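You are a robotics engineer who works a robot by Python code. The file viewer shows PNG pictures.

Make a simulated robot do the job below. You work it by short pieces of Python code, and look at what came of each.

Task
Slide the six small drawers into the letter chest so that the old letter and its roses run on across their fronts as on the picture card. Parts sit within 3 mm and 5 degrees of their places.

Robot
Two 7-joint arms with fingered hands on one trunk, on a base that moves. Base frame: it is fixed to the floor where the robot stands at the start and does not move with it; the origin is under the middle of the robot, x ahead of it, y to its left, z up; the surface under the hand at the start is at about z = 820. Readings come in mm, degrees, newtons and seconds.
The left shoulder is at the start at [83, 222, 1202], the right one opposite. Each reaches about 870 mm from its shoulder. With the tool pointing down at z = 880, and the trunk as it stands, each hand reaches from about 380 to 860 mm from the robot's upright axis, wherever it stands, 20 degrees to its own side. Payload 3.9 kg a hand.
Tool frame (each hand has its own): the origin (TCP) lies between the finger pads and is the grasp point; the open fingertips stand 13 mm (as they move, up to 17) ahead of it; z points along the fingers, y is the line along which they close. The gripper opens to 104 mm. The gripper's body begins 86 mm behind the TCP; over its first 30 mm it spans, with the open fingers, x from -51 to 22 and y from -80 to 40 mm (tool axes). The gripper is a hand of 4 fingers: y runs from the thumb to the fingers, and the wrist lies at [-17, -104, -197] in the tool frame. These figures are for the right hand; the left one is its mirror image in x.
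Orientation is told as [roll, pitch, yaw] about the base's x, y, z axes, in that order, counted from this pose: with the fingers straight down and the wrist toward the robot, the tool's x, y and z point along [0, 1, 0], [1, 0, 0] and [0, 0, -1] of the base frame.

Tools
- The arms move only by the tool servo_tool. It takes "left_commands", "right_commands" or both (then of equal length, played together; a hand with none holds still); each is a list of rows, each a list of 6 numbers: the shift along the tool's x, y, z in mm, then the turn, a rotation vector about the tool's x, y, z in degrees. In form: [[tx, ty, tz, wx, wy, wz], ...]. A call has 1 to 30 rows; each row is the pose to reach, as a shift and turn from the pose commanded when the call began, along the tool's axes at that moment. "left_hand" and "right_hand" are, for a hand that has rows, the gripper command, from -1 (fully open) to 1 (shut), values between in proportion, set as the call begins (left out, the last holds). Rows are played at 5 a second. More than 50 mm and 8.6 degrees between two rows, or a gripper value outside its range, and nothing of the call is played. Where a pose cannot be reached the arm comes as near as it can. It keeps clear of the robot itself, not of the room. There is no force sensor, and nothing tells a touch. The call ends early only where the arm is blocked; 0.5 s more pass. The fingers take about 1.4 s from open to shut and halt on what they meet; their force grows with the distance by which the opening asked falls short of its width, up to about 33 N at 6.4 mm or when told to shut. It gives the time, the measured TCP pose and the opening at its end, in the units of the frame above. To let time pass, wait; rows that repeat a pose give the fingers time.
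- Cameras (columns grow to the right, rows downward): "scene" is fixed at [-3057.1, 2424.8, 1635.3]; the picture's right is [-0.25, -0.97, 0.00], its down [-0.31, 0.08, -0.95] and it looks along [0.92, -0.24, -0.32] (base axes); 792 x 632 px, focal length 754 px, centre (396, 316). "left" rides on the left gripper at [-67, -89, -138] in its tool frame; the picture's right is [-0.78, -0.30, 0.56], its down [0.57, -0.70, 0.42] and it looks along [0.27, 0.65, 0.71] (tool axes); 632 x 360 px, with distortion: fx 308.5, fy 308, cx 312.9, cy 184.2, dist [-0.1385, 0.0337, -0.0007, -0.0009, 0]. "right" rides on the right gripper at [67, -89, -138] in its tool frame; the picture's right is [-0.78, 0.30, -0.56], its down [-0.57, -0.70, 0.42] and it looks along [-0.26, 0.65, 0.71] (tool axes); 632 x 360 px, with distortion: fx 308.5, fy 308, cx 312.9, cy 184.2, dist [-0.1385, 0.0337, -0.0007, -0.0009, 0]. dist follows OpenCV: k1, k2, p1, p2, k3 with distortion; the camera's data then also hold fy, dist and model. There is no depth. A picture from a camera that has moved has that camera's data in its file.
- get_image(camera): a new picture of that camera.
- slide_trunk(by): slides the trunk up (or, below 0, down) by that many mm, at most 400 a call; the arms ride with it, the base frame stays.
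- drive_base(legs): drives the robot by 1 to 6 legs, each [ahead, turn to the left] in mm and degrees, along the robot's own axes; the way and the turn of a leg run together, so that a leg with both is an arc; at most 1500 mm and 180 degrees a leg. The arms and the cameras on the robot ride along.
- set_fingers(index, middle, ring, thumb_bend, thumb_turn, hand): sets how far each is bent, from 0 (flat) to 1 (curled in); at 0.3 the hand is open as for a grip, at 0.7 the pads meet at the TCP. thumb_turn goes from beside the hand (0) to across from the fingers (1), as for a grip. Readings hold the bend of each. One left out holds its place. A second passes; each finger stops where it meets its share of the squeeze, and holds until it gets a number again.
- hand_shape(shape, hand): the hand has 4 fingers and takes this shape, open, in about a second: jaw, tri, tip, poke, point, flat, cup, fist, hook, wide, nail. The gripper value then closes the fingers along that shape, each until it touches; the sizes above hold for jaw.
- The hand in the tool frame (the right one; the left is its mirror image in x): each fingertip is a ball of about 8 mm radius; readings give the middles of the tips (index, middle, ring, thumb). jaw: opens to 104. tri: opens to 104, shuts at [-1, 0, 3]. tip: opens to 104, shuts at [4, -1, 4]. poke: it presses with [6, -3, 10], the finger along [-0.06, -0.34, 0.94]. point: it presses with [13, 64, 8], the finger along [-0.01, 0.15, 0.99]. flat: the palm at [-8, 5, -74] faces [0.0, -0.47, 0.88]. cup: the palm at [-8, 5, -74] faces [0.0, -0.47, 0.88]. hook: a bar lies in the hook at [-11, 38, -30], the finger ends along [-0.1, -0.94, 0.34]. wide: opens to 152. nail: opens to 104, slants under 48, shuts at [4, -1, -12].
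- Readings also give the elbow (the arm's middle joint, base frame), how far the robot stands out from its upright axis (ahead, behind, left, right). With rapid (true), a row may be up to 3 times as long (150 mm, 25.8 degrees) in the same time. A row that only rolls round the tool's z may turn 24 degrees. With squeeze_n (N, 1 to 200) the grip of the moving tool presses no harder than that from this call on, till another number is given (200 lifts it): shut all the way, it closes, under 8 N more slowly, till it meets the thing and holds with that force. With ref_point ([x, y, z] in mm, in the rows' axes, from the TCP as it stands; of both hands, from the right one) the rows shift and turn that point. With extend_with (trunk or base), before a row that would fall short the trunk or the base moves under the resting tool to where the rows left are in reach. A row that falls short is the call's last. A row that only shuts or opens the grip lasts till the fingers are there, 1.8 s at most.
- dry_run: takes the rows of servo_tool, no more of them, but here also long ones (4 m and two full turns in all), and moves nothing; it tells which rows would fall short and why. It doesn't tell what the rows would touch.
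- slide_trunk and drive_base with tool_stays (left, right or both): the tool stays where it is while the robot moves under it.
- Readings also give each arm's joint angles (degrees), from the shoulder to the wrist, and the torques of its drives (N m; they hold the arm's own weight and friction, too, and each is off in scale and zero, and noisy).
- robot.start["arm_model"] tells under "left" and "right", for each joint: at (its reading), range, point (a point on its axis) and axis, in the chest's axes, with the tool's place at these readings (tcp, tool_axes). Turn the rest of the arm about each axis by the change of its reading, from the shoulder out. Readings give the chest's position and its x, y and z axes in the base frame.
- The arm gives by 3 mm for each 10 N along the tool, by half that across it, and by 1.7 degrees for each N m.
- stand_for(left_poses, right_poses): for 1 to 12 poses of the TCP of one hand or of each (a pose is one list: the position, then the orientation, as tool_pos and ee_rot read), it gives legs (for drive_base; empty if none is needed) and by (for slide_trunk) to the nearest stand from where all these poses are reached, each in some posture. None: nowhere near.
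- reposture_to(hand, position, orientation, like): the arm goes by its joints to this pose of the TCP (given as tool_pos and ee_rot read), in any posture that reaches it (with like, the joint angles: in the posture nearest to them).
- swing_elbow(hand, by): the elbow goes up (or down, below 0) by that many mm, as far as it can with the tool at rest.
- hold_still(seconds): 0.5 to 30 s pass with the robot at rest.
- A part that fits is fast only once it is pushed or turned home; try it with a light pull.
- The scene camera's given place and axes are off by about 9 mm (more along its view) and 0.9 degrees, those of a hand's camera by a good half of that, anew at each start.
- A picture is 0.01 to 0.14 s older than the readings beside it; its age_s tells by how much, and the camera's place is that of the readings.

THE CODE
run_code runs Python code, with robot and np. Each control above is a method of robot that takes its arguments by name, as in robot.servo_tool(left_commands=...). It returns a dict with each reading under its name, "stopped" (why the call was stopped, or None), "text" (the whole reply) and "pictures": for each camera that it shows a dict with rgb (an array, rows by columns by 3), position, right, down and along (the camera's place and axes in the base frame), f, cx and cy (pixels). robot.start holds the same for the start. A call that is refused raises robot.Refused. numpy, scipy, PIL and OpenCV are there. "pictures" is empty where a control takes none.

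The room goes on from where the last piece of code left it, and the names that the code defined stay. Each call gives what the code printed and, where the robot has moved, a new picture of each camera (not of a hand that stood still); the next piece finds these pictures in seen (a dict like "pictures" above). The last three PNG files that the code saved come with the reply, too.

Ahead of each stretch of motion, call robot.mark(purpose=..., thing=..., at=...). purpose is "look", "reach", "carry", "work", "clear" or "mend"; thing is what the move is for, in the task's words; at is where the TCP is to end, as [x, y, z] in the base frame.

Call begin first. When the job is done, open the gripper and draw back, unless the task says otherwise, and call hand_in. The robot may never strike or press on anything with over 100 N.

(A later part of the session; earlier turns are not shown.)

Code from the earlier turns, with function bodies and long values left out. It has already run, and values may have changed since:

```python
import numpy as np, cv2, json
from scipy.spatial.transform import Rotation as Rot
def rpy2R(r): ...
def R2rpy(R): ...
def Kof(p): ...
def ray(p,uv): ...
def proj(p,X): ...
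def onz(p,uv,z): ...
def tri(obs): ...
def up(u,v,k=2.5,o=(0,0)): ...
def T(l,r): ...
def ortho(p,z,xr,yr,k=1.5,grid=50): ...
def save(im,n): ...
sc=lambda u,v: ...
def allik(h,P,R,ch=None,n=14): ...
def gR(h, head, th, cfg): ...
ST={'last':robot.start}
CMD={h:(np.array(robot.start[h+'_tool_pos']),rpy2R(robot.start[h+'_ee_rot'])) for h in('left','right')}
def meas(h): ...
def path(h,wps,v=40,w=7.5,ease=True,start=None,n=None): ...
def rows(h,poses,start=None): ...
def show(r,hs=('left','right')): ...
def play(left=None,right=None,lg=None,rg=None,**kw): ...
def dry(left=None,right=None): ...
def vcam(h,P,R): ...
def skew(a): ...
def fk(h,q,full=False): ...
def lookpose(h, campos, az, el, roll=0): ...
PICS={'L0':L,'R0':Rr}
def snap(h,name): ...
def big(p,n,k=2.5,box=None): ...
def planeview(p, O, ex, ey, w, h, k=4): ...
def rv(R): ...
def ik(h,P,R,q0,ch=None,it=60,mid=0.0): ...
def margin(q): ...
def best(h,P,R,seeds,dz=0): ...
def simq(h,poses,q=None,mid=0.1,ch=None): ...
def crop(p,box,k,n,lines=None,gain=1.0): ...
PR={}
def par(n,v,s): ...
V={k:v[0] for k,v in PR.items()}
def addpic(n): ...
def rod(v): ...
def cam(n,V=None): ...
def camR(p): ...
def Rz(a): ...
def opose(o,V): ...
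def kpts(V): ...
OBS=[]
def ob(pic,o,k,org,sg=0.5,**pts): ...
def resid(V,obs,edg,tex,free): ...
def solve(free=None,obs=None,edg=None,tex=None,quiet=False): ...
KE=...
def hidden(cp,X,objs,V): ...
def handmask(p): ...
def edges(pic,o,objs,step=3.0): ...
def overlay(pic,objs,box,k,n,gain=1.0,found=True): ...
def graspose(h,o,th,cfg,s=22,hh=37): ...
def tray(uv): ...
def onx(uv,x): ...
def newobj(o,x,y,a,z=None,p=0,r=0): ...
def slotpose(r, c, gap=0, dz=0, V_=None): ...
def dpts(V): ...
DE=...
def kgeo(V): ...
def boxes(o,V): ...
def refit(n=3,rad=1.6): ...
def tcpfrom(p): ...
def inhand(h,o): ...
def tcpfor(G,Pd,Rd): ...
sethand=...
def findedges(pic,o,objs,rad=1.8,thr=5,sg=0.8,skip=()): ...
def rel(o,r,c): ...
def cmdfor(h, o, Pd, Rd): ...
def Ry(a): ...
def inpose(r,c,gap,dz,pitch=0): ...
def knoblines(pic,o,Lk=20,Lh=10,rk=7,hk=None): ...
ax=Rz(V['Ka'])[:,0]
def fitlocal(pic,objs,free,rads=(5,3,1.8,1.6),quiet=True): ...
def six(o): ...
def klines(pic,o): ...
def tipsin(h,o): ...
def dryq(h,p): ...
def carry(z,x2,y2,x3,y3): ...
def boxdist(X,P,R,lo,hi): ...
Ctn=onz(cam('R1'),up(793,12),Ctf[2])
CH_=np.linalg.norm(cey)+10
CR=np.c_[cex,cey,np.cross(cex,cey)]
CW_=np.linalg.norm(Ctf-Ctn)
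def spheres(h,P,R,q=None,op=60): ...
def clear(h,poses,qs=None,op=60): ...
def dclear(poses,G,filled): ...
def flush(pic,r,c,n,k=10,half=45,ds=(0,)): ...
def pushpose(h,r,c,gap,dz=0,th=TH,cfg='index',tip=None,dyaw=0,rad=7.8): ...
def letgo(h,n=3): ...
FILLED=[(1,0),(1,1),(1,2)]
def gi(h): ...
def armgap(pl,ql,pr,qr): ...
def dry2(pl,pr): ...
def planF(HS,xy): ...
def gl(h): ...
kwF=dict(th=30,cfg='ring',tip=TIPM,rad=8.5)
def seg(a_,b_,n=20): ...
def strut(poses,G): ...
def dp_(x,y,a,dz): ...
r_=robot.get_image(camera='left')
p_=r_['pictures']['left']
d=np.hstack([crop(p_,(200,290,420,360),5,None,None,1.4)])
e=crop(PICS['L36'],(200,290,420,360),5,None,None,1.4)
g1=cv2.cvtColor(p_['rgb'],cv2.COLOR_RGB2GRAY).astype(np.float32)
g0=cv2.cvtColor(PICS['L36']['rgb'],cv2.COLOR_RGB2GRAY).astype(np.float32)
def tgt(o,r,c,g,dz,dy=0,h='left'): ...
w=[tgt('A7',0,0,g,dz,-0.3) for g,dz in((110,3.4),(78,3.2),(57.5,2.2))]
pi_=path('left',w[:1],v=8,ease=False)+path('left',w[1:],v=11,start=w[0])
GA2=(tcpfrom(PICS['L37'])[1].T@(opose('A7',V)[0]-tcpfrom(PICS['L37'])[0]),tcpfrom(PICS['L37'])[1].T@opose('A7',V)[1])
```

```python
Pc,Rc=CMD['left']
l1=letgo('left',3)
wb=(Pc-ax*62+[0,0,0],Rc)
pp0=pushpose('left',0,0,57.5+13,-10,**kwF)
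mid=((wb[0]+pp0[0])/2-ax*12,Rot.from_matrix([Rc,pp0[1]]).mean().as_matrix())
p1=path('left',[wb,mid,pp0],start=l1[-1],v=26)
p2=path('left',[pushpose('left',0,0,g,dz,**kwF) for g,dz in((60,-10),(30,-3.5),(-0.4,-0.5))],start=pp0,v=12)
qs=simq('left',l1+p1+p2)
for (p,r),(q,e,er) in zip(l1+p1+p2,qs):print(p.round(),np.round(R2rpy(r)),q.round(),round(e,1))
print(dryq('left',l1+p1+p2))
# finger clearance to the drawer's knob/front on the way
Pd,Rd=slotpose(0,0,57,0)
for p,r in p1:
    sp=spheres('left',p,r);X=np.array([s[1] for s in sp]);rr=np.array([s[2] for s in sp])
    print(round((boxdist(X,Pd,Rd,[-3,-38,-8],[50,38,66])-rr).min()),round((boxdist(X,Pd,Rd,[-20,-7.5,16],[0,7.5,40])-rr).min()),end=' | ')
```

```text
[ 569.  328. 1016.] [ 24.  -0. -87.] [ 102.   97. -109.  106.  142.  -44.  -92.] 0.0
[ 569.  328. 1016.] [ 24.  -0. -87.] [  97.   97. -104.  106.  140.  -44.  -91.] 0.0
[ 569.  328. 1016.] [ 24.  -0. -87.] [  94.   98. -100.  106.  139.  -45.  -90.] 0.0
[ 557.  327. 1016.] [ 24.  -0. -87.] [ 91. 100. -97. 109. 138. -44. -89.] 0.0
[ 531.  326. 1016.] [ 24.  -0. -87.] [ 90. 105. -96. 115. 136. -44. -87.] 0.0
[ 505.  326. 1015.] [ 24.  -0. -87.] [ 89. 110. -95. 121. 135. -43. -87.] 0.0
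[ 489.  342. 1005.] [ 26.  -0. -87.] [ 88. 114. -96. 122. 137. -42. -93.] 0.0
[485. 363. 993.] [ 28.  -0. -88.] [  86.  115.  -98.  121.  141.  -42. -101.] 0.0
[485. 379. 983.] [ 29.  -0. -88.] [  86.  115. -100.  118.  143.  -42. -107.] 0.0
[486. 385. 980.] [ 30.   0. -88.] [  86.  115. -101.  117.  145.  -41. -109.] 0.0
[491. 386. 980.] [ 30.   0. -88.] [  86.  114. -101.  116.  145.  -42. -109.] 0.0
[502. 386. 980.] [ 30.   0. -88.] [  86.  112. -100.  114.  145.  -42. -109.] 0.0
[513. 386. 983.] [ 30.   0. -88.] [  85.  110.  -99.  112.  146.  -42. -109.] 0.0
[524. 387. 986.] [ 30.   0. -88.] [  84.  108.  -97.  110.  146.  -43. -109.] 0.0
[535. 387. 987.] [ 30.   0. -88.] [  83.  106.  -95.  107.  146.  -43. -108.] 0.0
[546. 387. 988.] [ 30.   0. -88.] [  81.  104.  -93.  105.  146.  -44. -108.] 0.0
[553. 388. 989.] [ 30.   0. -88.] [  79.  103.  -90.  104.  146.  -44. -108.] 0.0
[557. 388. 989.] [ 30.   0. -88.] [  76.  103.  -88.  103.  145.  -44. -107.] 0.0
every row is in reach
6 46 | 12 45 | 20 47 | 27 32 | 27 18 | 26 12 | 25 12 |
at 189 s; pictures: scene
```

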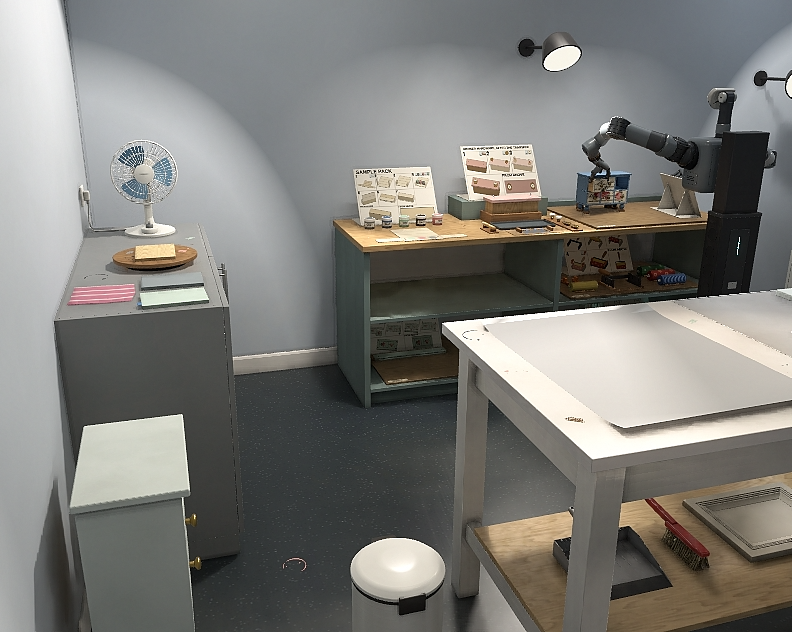

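```python
robot.mark(purpose='reach',thing='knob of the top-left drawer',at=pp0[0].round().tolist())
play(left=l1+p1,lg=-1)
snap('left','L39');addpic('L39')
P_,R_=slotpose(0,0,58,0);Rt_=R_@Ry(-8.7);Pe_=slotpose(0,0,0,0)[0];P_=Pe_+Rt_@[-57,0,0];newobj('T',P_[0],P_[1],V['Ka'],P_[2],-8.7,0)
crop(PICS['L39'],(180,90,480,360),4,'a.png',klines('L39','T'),1.3);print(ST['last']['left_fingertips']);tipsin('left','T')
```

```text
t 193.3 stopped None
  left [486.1, 387.4, 979.2] [30.1, 0.1, -88.1] gap 104.0 q [105.3, 116.0, -119.8, 116.6, 140.9, -42.4, -107.8] elb [76.6, 499.9, 1293.7] err [ 0.2  2.  -0.4]
[[-11.7, 59.2, 3.3], [10.7, 59.7, 4.9], [30.6, -7.0, -53.9], [0.0, -59.6, 1.4]]
tips in drawer [[-56.8, 2.7, 29.3], [-35.4, 2.2, 35.9], [-38.2, 68.8, 98.1], [-46.5, 121.5, 35.5]]
at 193 s; pictures: scene, left, a.png
```

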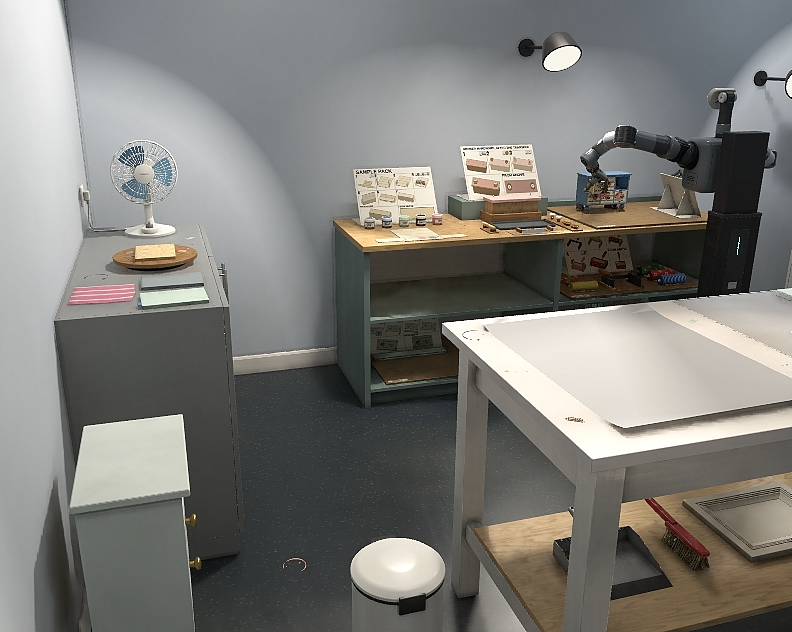

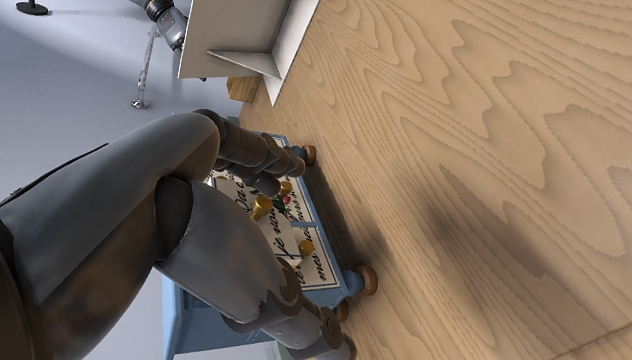

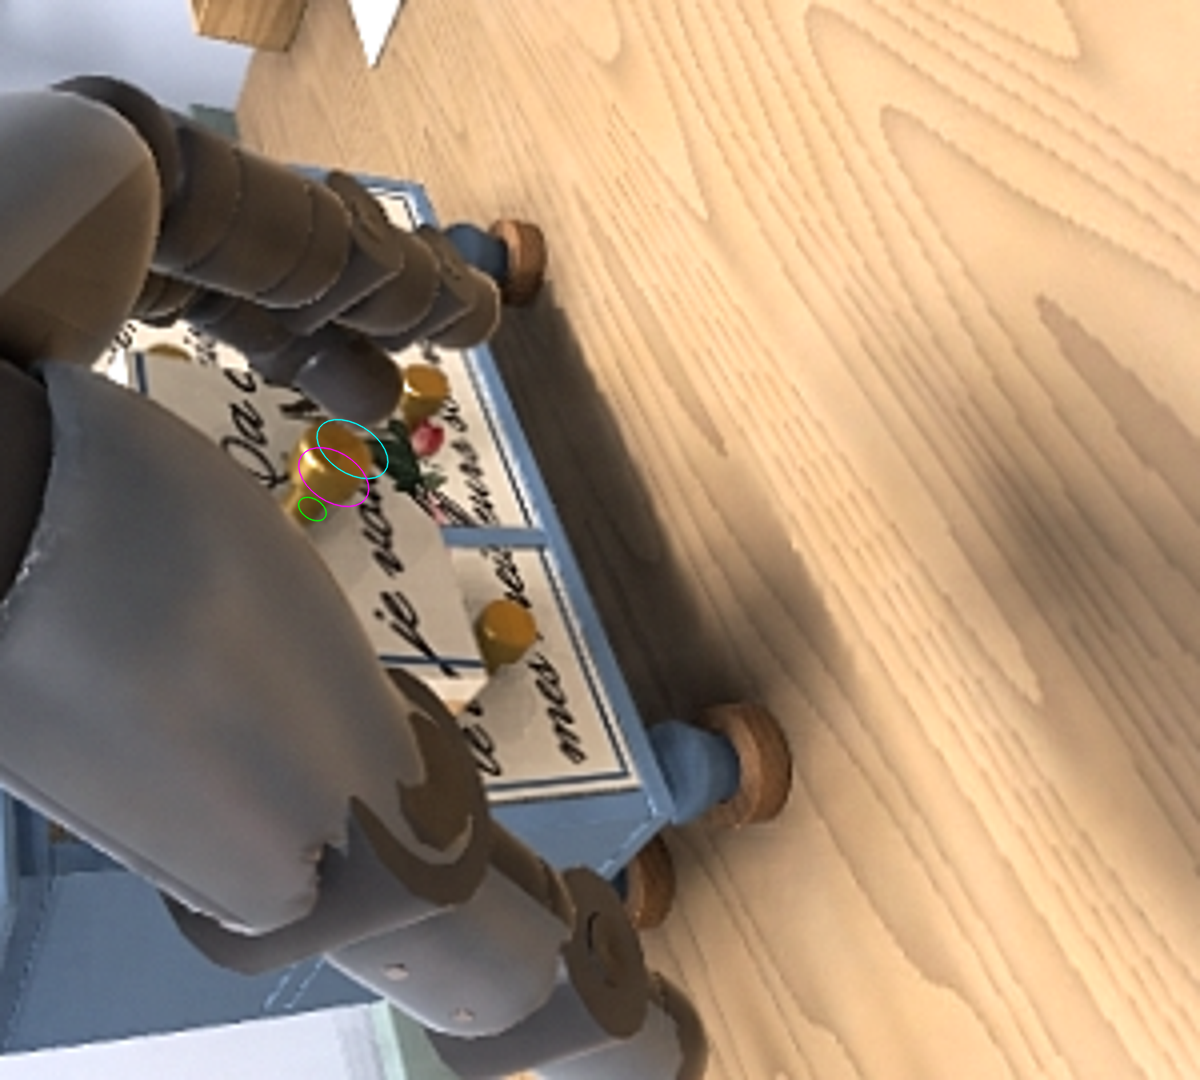

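```python
p2=path('left',[pushpose('left',0,0,g,dz,**kwF) for g,dz in((60,-9),(30,-3),(-0.4,-0.5))],v=12)
robot.mark(purpose='work',thing='top-left drawer',at=p2[-1][0].round().tolist())
play(left=p2)
snap('left','L40');addpic('L40')
flush('L40',0,0,'a.png',7,60);
```

```text
t 195.2 stopped None
  left [555.2, 388.4, 989.5] [29.9, 0.1, -88.3] gap 104.0 q [102.8, 100.9, -116.8, 101.3, 150.8, -43.3, -111.9] elb [148.3, 484.9, 1311.2] err [-1.6  0.6  0.4]
px per mm depth [-0.4  0.8]
at 195 s; pictures: scene, left, a.png
```

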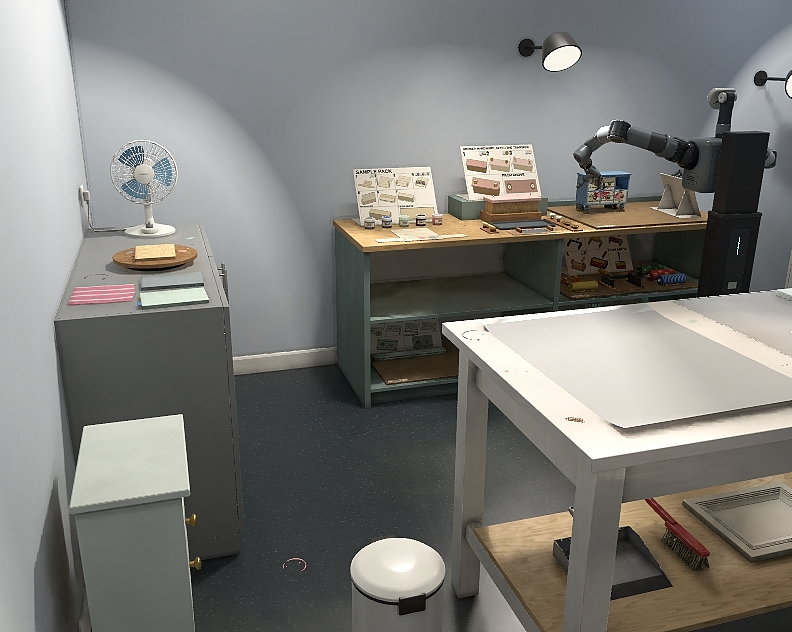

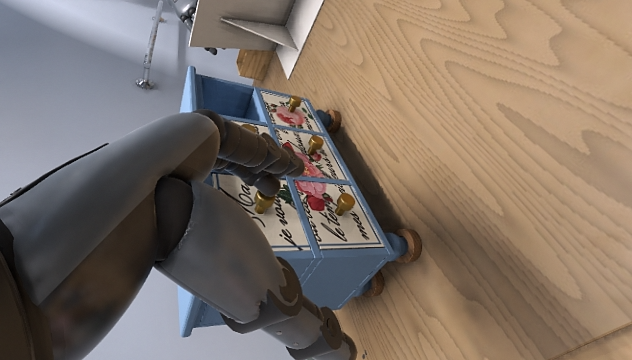

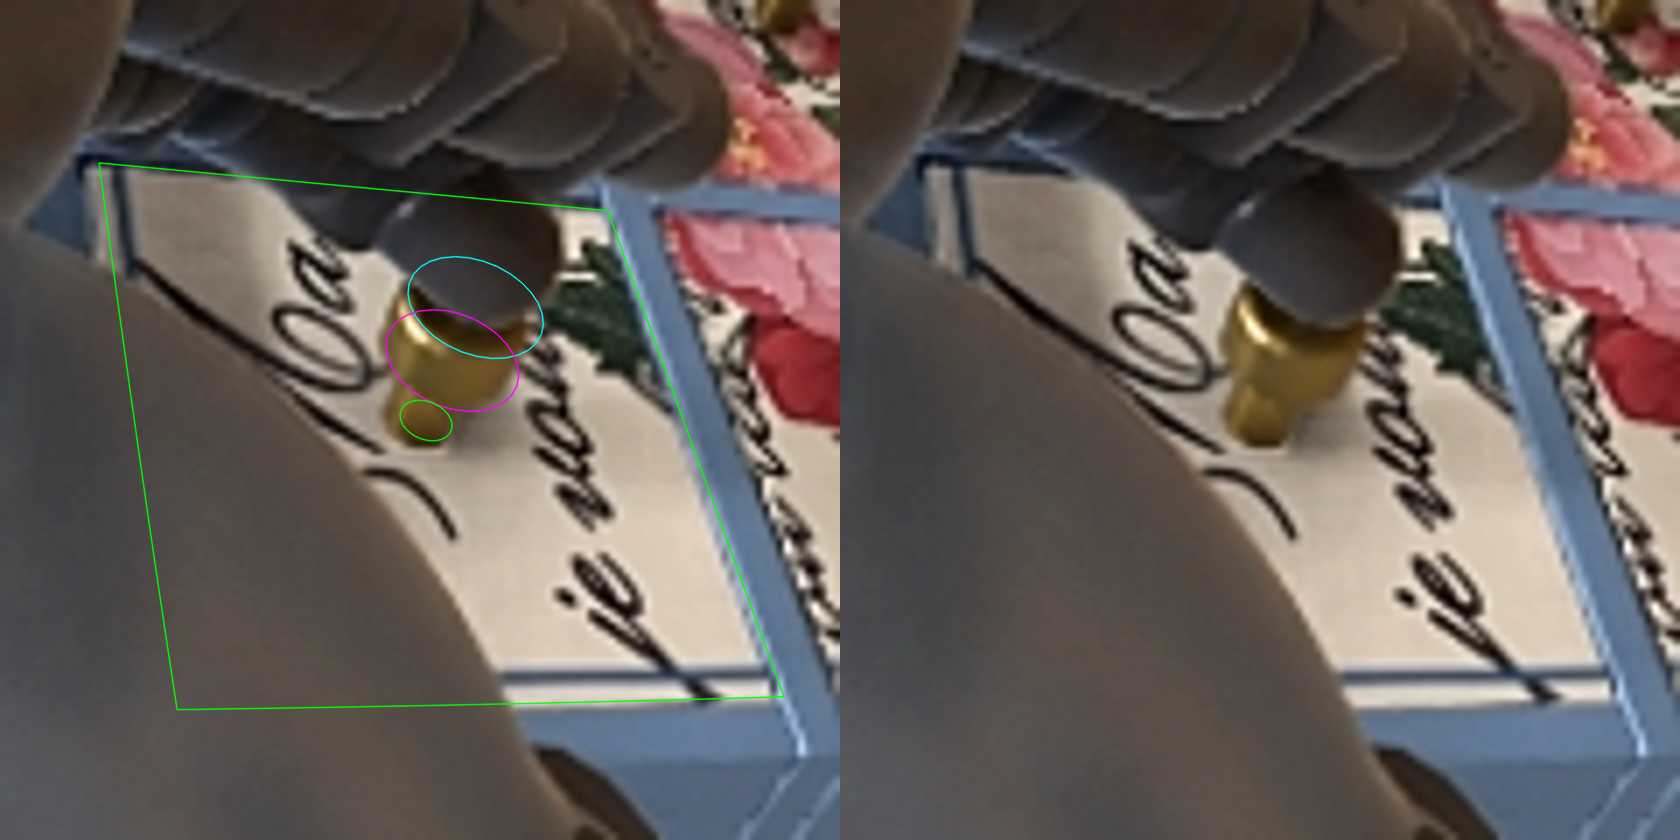

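```python
FILLED.append((0,0))
snap('right','R8');addpic('R8')
print([k for k in PICS if k[0]=='R'],{k:round(V[k],2) for k in V if k.startswith('right') or k.startswith('left')})
cc=cam('R8');cs=np.array([[0,0,0],[CW_,0,0],[CW_,CH_,0],[0,CH_,0]],float)@CR.T+Ctn
ls=[(proj(cc,seg(cs[1],cs[2])),(255,0,0)),(proj(cc,seg(cs[2],cs[2]+(cs[3]-cs[2])*.3)),(255,0,0))]
overlay('R8',['E'],(130,150,330,350),5,'a.png',1.2)
crop(PICS['R8'],(130,150,330,350),5,'b.png',ls,1.2)
for n in('L31','L32','L33'):print(n,proj(cam(n),opose('E',V)[0]+opose('E',V)[1]@dpts(V)['BTL']))
overlay('L32',['E'],(490,0,632,140),7,'c.png',1.2);
```

```text
['R0', 'R1', 'R1b', 'R2', 'R3', 'R4', 'R5', 'R6', 'R7', 'R8'] {'leftt0': 3.73, 'leftr0': -0.18, 'leftt1': -1.76, 'leftr1': 0.24, 'leftt2': -3.58, 'leftr2': 0.1, 'rightt0': -0.07, 'rightr0': 0.1, 'rightt1': 2.9, 'rightr1': -0.37, 'rightt2': 3.25, 'rightr2': 0.17}
L31 [515.9  87.9]
L32 [518.6  12.1]
L33 [266.1  -9. ]
at 197 s; pictures: a.png, b.png, c.png
```

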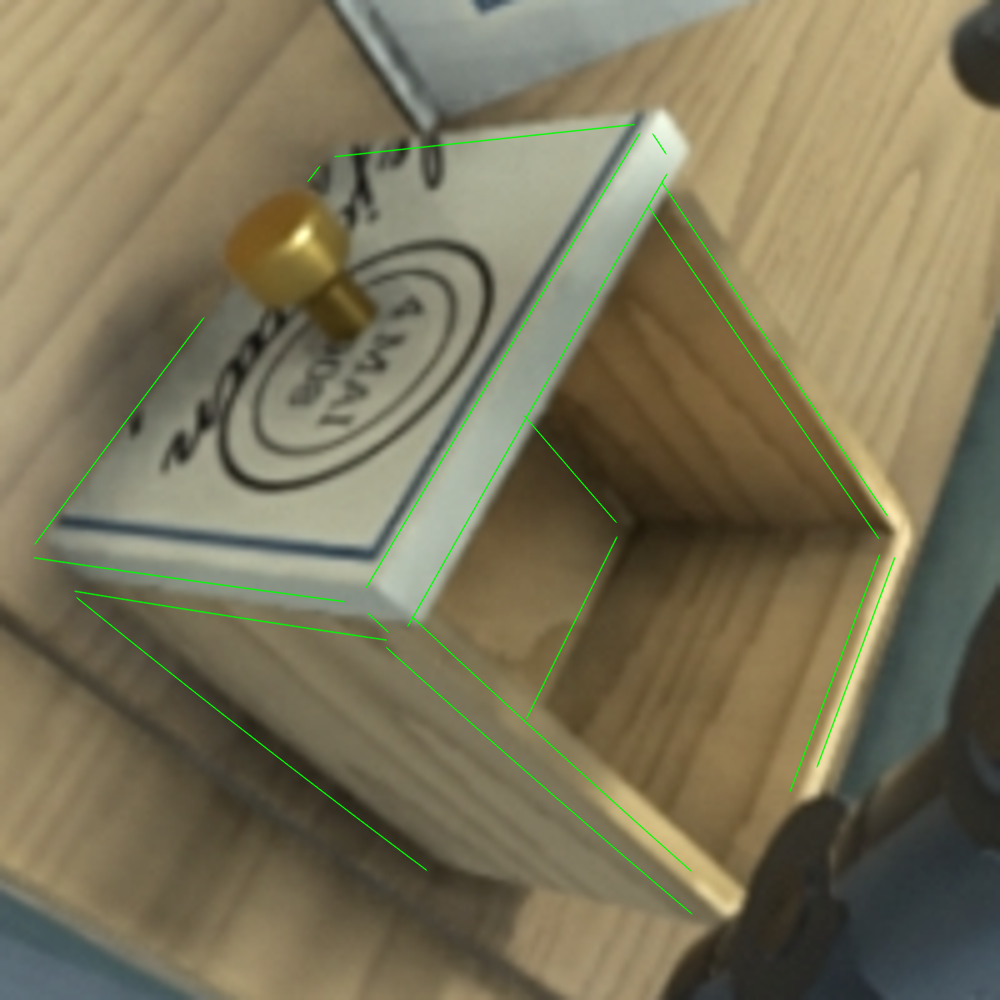

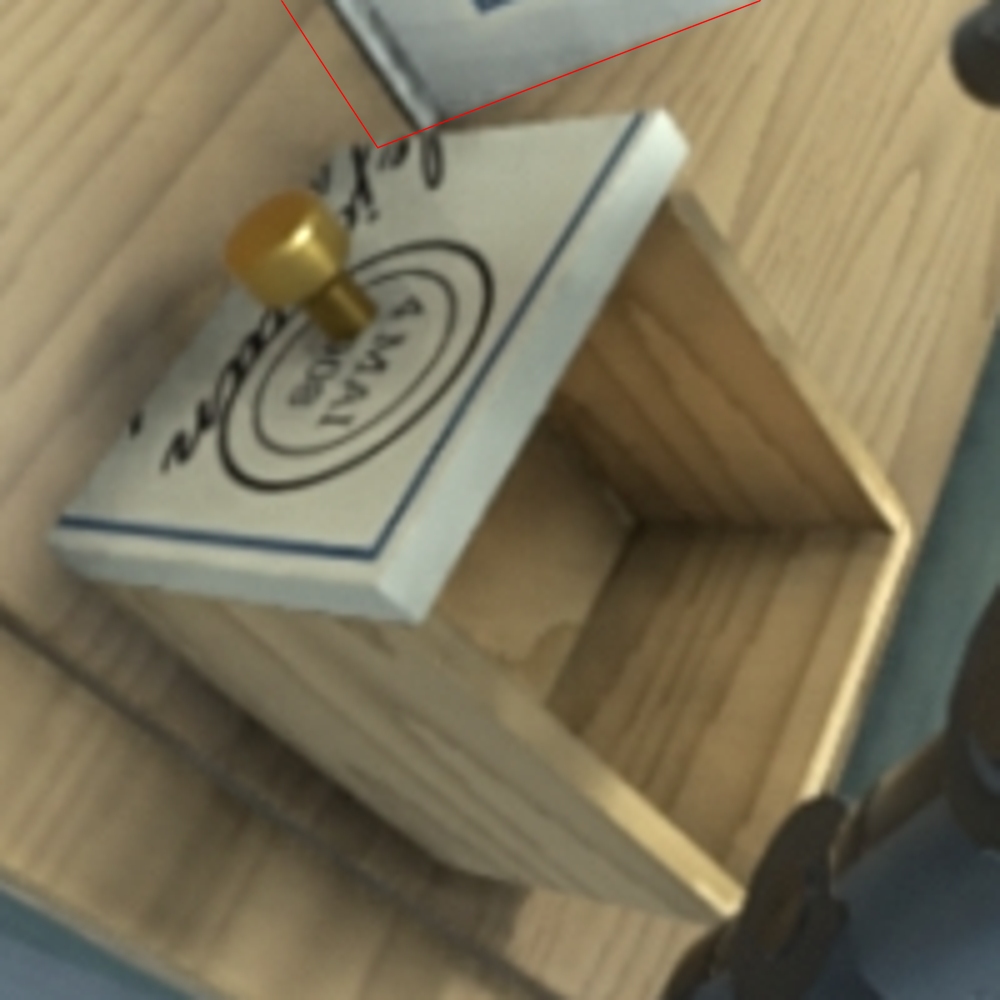

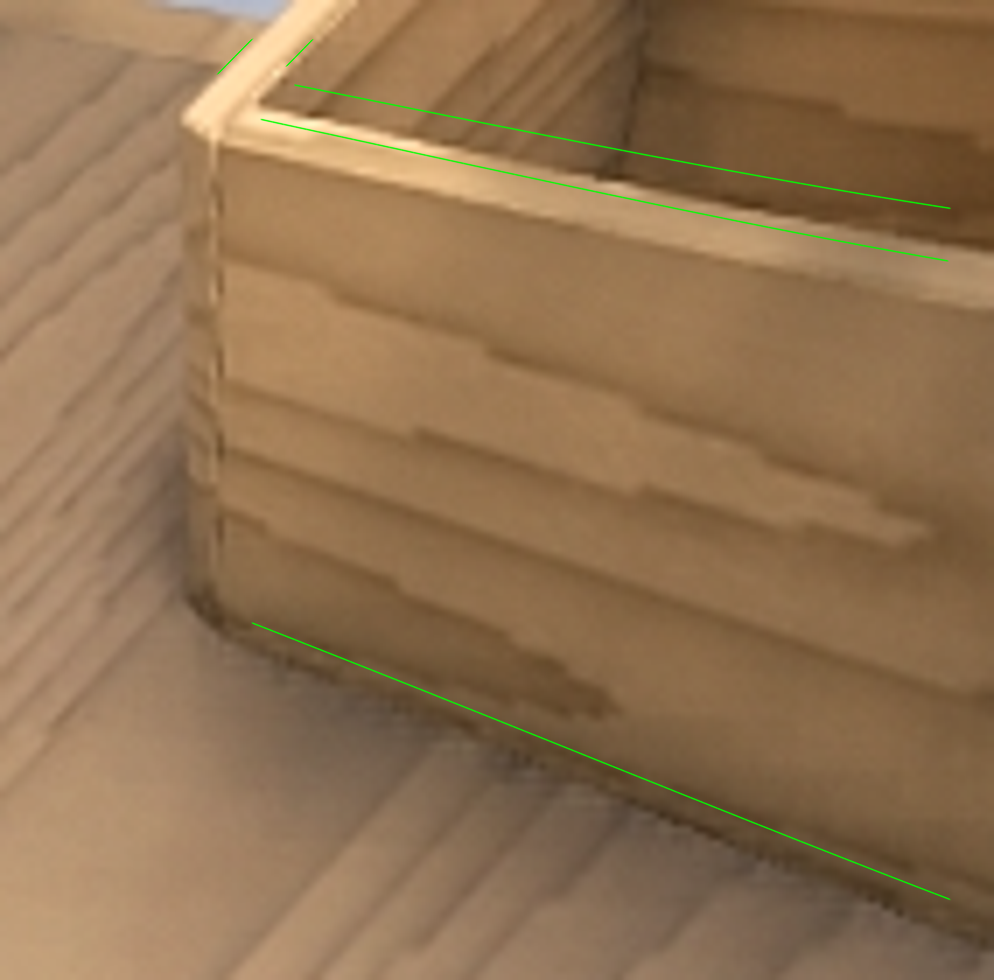

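```python
Vb=dict(V)
ob('R8','E',5,(130,150),0.6,FTL=(664,107),PTL=(692,150),FTR=(380,590),PTR=(418,622),FBR=(48,540),PBR=(85,576),BTL=(912,527))
ob('L32','E',7,(490,0),0.8,BTL=(183,120),CTL=(217,140),CBL=(220,633))
solve(free=['Ex','Ey','Ea'],obs=[o for o in OBS if o[0]=='R8'],edg=[],tex=[],quiet=True);print([V[k] for k in('Ex','Ey','Ea')])
for n in['R2','R3','R4','R5','R6']:print(n,PICS[n]['tcp'].round(),R2rpy(PICS[n]['R']).round(),[round(V.get(f'{n}pt{i}',0),1) for i in range(3)])
save(np.vstack([np.hstack([PICS['R2']['rgb'],PICS['R3']['rgb']]),np.hstack([PICS['R5']['rgb'],PICS['R6']['rgb']])]),'a.png')
```

```text
[656.5238737343392, -254.23337004329989, 1.7625829812228888]
R2 [ 439. -268.  949.] [ 3.  0. 91.] [0.1, -0.1, -0.2]
R3 [ 434. -264.  888.] [ 3.  0. 90.] [0, 0, 0]
R4 [ 434. -264.  888.] [ 3.  0. 90.] [-0.0, 0.0, 0.0]
R5 [441. 107. 948.] [ 3.  0. 90.] [0, 0, 0]
R6 [441. 112. 890.] [ 3.  0. 90.] [-0.9, 0.8, 1.3]
at 197 s; pictures: a.png
```

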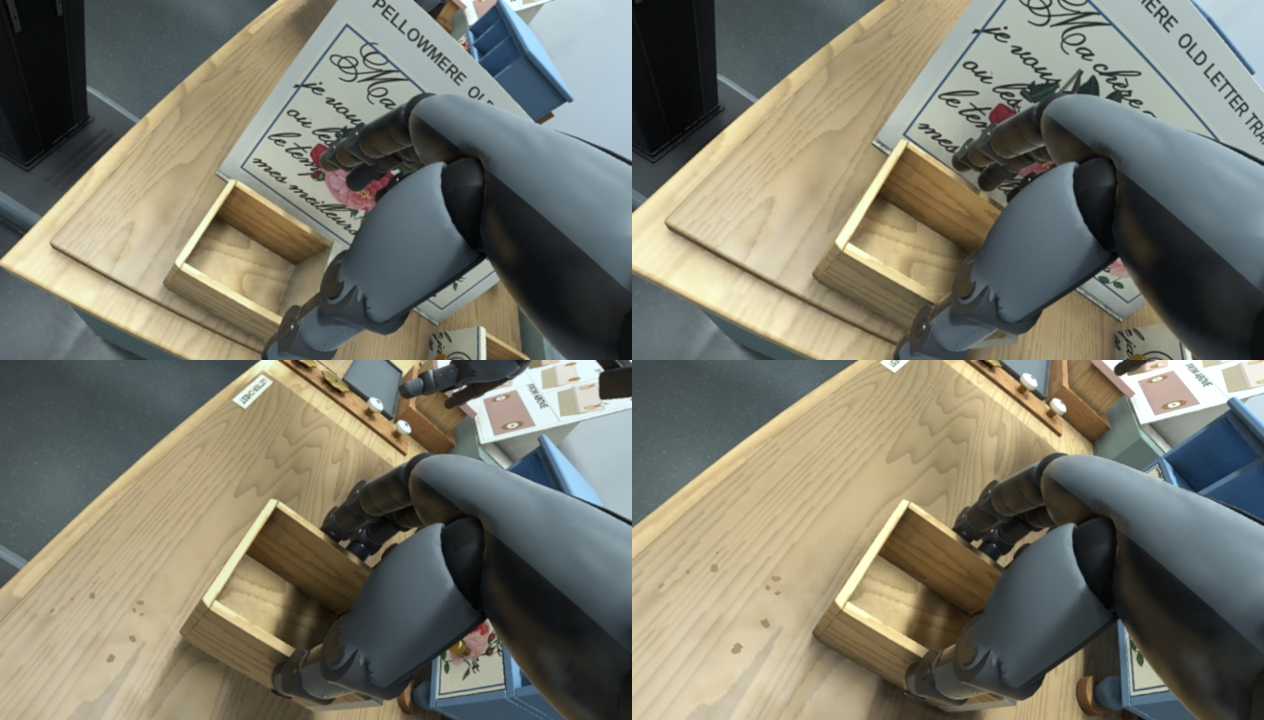

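```python
free=['Ex','Ey','Ea','Fx','Fy','Fa']+[f'right{k}{i}' for k in 'tr' for i in range(3)]+[f'{n}p{k}{i}' for n in('R0','R1','R8','R2','R6','L31','L32') for k in 'tr' for i in range(3)]
free=[k for k in free if k in PR]
vis={'R0':'ABEK','R1':'AEF','R8':'E','L32':'E','R2':'FK'}
ims=[]
for it in range(3):
    e=[x for pic,os_ in vis.items() for o in os_ for x in findedges(pic,o,os_,rad=1.8)]
    sd=solve(free=free,obs=[o for o in OBS if o[0] in vis and o[1] in 'ABEFK'],edg=e,tex=[],quiet=it<2)
overlay('R8',['E'],(130,150,330,350),5,'a.png',1.2)
overlay('L32',['E'],(490,0,632,140),5,'b.png',1.2)
save(np.hstack([overlay('R6',['K'],(480,20,632,360),3,None,1.2),overlay('R5',['K'],(410,20,600,360),3,None,1.2)]),'c.png')
```

```text
rms 0.45 2360
Ex=656.47(0.2) Ey=-256.03(0.3) Ea=1.09(0.1) Fx=480.36(0.3) Fy=-263.89(0.4) Fa=180.36(0.1) rightt0=0.16(0.4) rightt1=4.01(0.5) rightt2=3.96(0.4) rightr0=0.22(0.1) rightr1=-0.42(0.1) rightr2=0.13(0.1)
at 197 s; pictures: a.png, b.png, c.png
```

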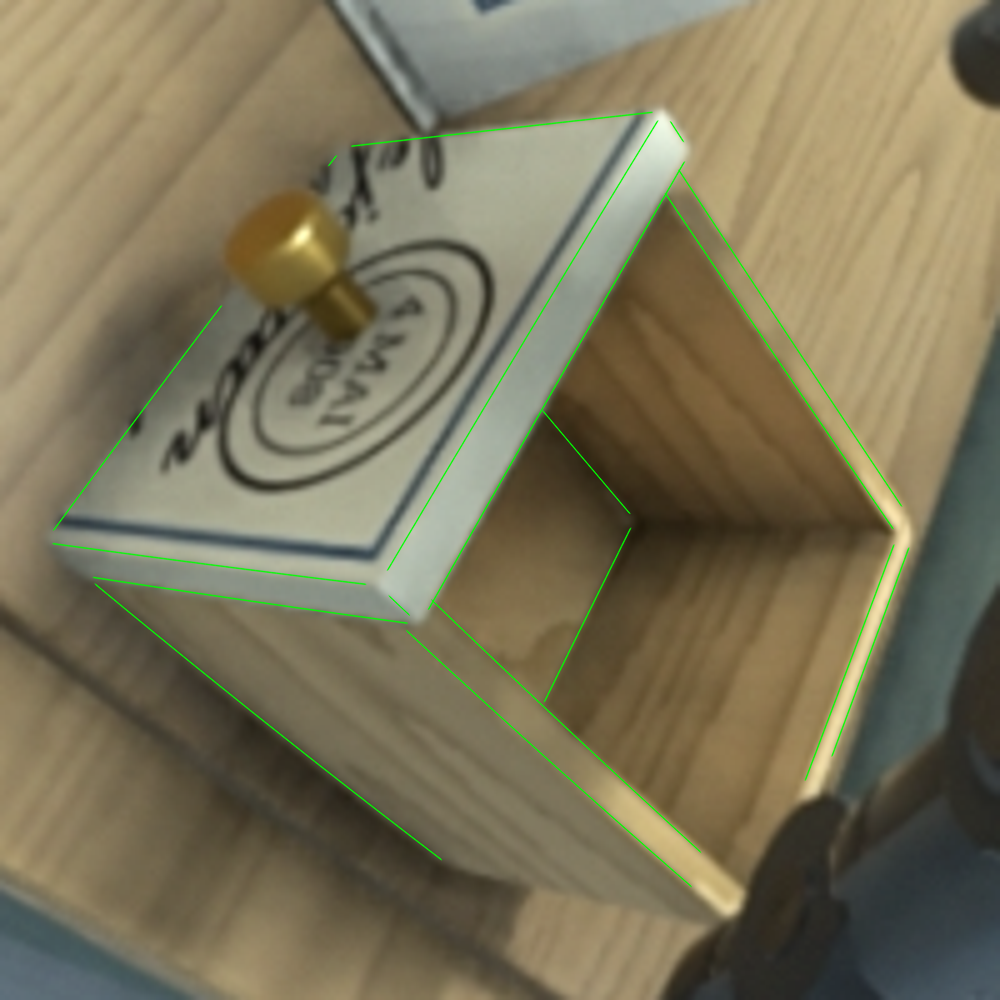

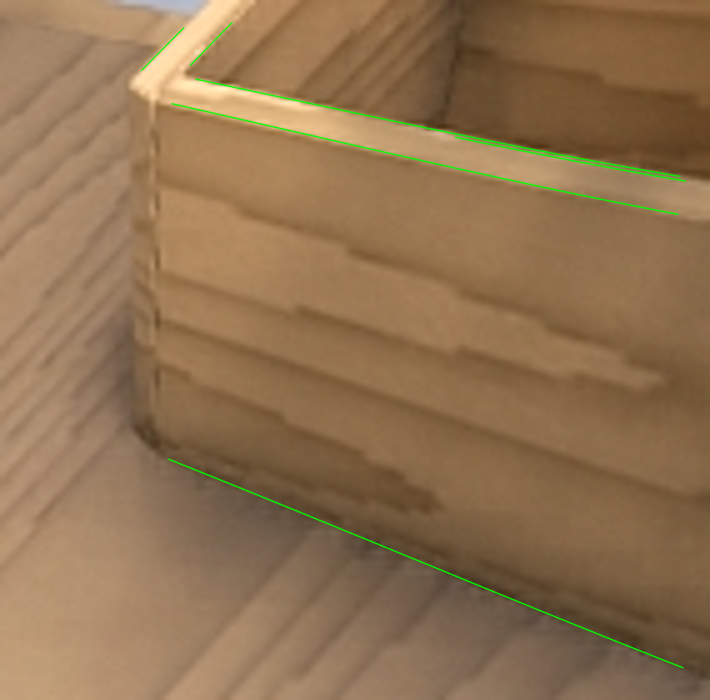

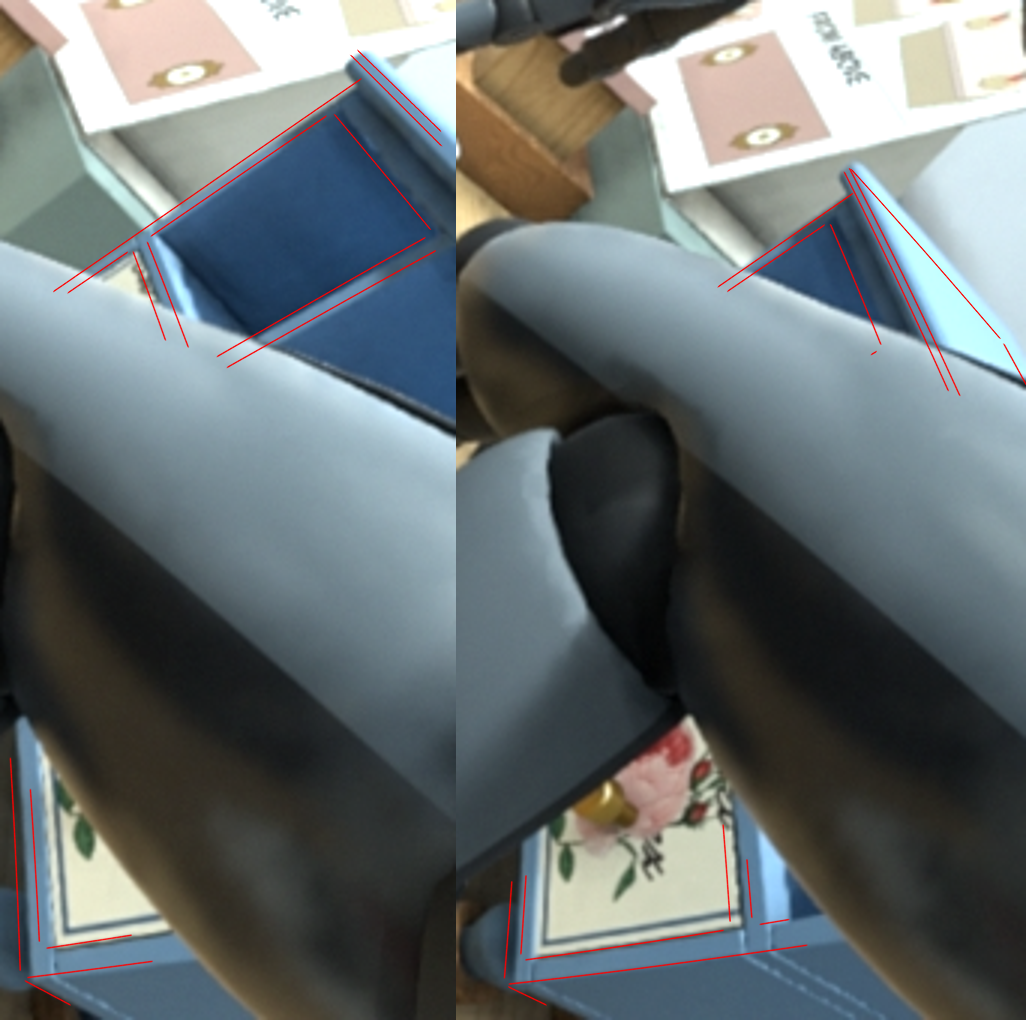

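```python
Pg,Rg=graspose('right','E',24,'ring',31,54);print(Pg,R2rpy(Rg))
prd=path('right',[(Pg+[2,-2,35],Rg),(Pg,Rg)],v=20);qd=simq('right',prd)
for op in(60,54):print(op,clear('right',prd,qd,op=op))
Pe,Re=opose('E',V);GE=(Rg.T@(Pe-Pg),Rg.T@Re)
def de_(x,y,a,z): return tcpfor(GE,np.array([x,y,z]),Rz(a))
Pt,Rt=tcpfor(GE,*slotpose(0,2,124,3.4));print(Pt)
wps=[(Pg+[0,-3,40],Rg),de_(630,-255,2,985),de_(570,-185,2,1058),de_(505,-80,2,1066),de_(470,30,2,1030),de_(462,125,2,975),(Pt,Rt)]
pr=path('right',wps,v=36,w=7,start=(Pg,Rg));qr=simq('right',pr,q=qd[-1][0])
for (p,r),(q,e,er) in zip(pr,qr):print(p.round(),np.round(R2rpy(r)),q.round(),round(e,1))
ins=[tcpfor(GE,*inpose(0,2,g,3)) for g in(100,78,57.5)];qi=simq('right',ins,q=qr[-1][0]);print([q[0].round() for q in qi])
print(clear('right',pr,qr,op=45),dclear(pr,GE,FILLED),clear('right',ins,qi,op=45))
print(dryq('right',prd+pr+ins))
```

```text
[ 687.5 -255.4  888. ] [-24.    0.   91.1]
60 {('card', 'finger'): (3, 4)}
54 {('card', 'finger'): (8, 4)}
[ 509.3  158.  1016.1]
[ 687. -257.  905.] [-24.  -0.  91.] [ 53.  56. -57.  54. -58.  58.  70.] 0.0
[ 687. -258.  940.] [-24.   0.  91.] [ 55.  58. -57.  57. -58.  60.  73.] 0.0
[ 682. -258.  974.] [-24.   0.  91.] [ 57.  62. -56.  60. -58.  62.  76.] 0.0
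[ 673. -256. 1007.] [-24.   0.  92.] [ 58.  65. -55.  64. -58.  64.  79.] 0.0
[ 661. -254. 1039.] [-24.   0.  92.] [ 60.  68. -54.  68. -58.  65.  83.] 0.0
[ 646. -242. 1068.] [-24.   0.  92.] [ 61.  71. -54.  73. -58.  66.  87.] 0.0
[ 629. -222. 1090.] [-24.   0.  92.] [ 63.  73. -53.  79. -58.  65.  92.] 0.0
[ 612. -198. 1107.] [-24.  -0.  92.] [ 64.  75. -53.  85. -59.  64.  98.] 0.0
[ 592. -171. 1114.] [-24.   0.  92.] [ 65.  76. -54.  90. -61.  62. 103.] 0.0
[ 572. -143. 1117.] [-24.   0.  92.] [ 67.  77. -54.  96. -63.  60. 109.] 0.0
[ 554. -114. 1119.] [-24.   0.  92.] [ 69.  76. -56. 100. -65.  58. 115.] 0.0
[ 538.  -83. 1120.] [-24.   0.  92.] [ 72.  74. -57. 103. -68.  56. 122.] 0.0
[ 525.  -52. 1116.] [-24.  -0.  92.] [ 75.  71. -59. 106. -72.  55. 128.] 0.0
[ 513.  -21. 1106.] [-24.   0.  92.] [ 78.  68. -62. 107. -76.  53. 134.] 0.0
[ 505.   10. 1093.] [-24.   0.  92.] [ 80.  64. -65. 107. -80.  51. 140.] 0.0
[ 500.   41. 1079.] [-24.  -0.  92.] [ 82.  59. -68. 106. -84.  49. 145.] 0.0
[ 496.   71. 1062.] [-24.   0.  92.] [ 84.  53. -71. 105. -89.  47. 150.] 0.0
[ 494.  100. 1044.] [-24.   0.  92.] [ 85.  48. -73. 102. -93.  46. 154.] 0.0
[ 493.  130. 1027.] [-24.   0.  92.] [ 85.  41. -74.  98. -97.  46. 157.] 0.0
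[ 504.  150. 1019.] [-24.   0.  92.] [ 84.  37. -73.  93. -98.  46. 156.] 0.0
[ 509.  158. 1016.] [-24.   0.  92.] [ 84.  35. -73.  91. -99.  47. 155.] 0.0
[array([ 83.,  33., -72.,  85., -96.,  47., 150.]), array([ 82.,  31., -71.,  80., -94.,  47., 145.]), array([ 82.,  29., -70.,  75., -91.,  47., 140.])]
{('card', 'finger'): (22, 0)} {'card': (15, 0), 'chest': (24, 20), 'top': (19, 20), (1, 2): (37, 20), (0, 1): (38, 20), (1, 1): (53, 20)} {('chest', 'ring'): (4, 2), ('chest', 'finger'): (6, 2), ('chest', 'thumb'): (17, 2)}
every row is in reach
at 199 s; pictures: scene
```

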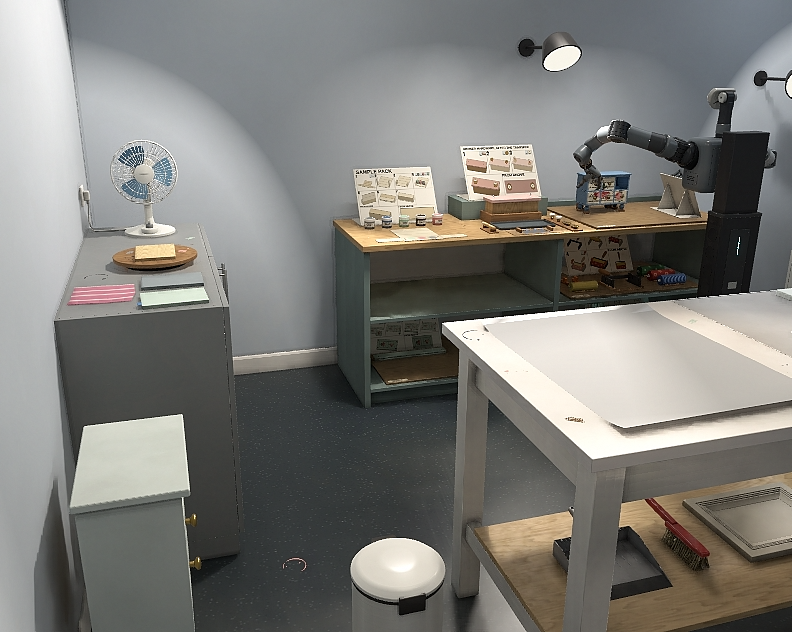

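```python
def vview(P,R,h='left',ref='L40'):
    p=dict(PICS[ref]);Pt_,Rt_=tcpfrom(p);D=R@Rt_.T
    c=dict(cam(ref));c['position']=P+D@(c['position']-Pt_);c['M']=D@c['M'];c['right'],c['down'],c['along']=c['M'].T;return c
ims=[];kp=kpts(V);Pk,Rk=opose('K',V);dp=dpts(V)
cl={'a':([500,400,1000],2,30),'b':([500,410,1045],2,30),'c':([480,400,1030],-8,18),'d':([490,390,1060],2,24)}
for k,(P,hd,th) in cl.items():
    R=gR('left',hd,th,'ring');c=vview(np.array(P,float),R);im=np.full((360,632,3),230,np.uint8);im[handmask({'hand':'left'})>0]=120
    for a_,b_ in KE: cv2.polylines(im,[proj(c,seg(Pk+Rk@np.array(kp[a_]),Pk+Rk@np.array(kp[b_]))).round().astype(np.int32)],False,(0,0,200),1)
    Pd,Rd=slotpose(0,2,124,3)
    for a_,b_ in DE: cv2.polylines(im,[proj(c,seg(Pd+Rd@np.array(dp[a_]),Pd+Rd@np.array(dp[b_]))).round().astype(np.int32)],False,(0,150,0),1)
    ims.append(im)
    plk=path('left',[(CMD['left'][0]-ax*30+[0,0,3],CMD['left'][1]),(np.array(P,float),R)],v=30);ql=simq('left',plk)
    print(k,ql[-1][0].round(),armgap([plk[-1]],[ql[-1]],pr+ins,qr+qi))
save(np.vstack([np.hstack(ims[:2]),np.hstack(ims[2:])]),'a.png')
```

```text
a [  94.  114. -105.  112.  145.  -46. -109.] (99, 21, 'finger', 'finger')
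b [  98.  117. -103.  111.  143.  -53. -104.] (111, 20, 'finger', 'finger')
c [  94.  109. -100.  104.  145.  -67. -105.] (101, 20, 'finger', 'finger')
d [  98.  116. -100.  113.  141.  -58.  -95.] (94, 20, 'finger', 'finger')
at 199 s; pictures: a.png
```

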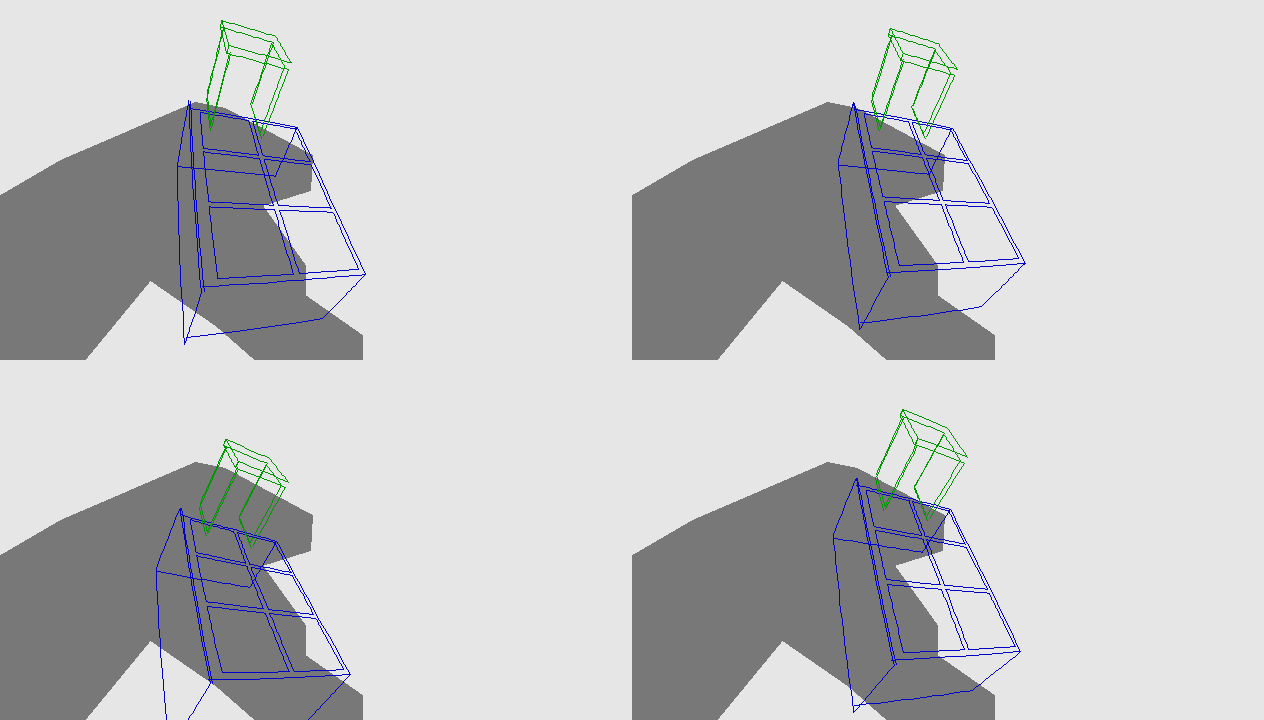

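```python
ims=[]
cl={'a':([510,405,1020],16,30),'b':([505,405,1045],22,30),'c':([505,400,1060],18,40),'d':([500,400,1080],12,45)}
for k,(P,hd,th) in cl.items():
    R=gR('left',hd,th,'ring');c=vview(np.array(P,float),R);im=np.full((360,632,3),230,np.uint8);im[handmask({'hand':'left'})>0]=120
    for a_,b_ in KE: cv2.polylines(im,[proj(c,seg(Pk+Rk@np.array(kp[a_]),Pk+Rk@np.array(kp[b_]))).round().astype(np.int32)],False,(0,0,200),1)
    Pd,Rd=slotpose(0,2,124,3)
    for a_,b_ in DE: cv2.polylines(im,[proj(c,seg(Pd+Rd@np.array(dp[a_]),Pd+Rd@np.array(dp[b_]))).round().astype(np.int32)],False,(0,150,0),1)
    ims.append(im)
    plk=path('left',[(CMD['left'][0]-ax*30+[0,0,3],CMD['left'][1]),(np.array(P,float),R)],v=30);ql=simq('left',plk)
    print(k,ql[-1][0].round(),armgap([plk[-1]],[ql[-1]],pr+ins,qr+qi),clear('left',plk[2:],ql[2:]))
save(np.vstack([np.hstack(ims[:2]),np.hstack(ims[2:])]),'a.png')
```

```text
a [  93.  118. -103.  120.  131.  -37.  -85.] (100, 21, 'finger', 'finger') {}
b [ 92. 122. -99. 125. 122. -36. -72.] (101, 20, 'finger', 'finger') {}
c [ 93. 126. -99. 130. 122. -30. -81.] (98, 20, 'finger', 'finger') {}
d [  99.  130. -102.  129.  131.  -34.  -95.] (105, 20, 'finger', 'finger') {}
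at 199 s; pictures: a.png
```

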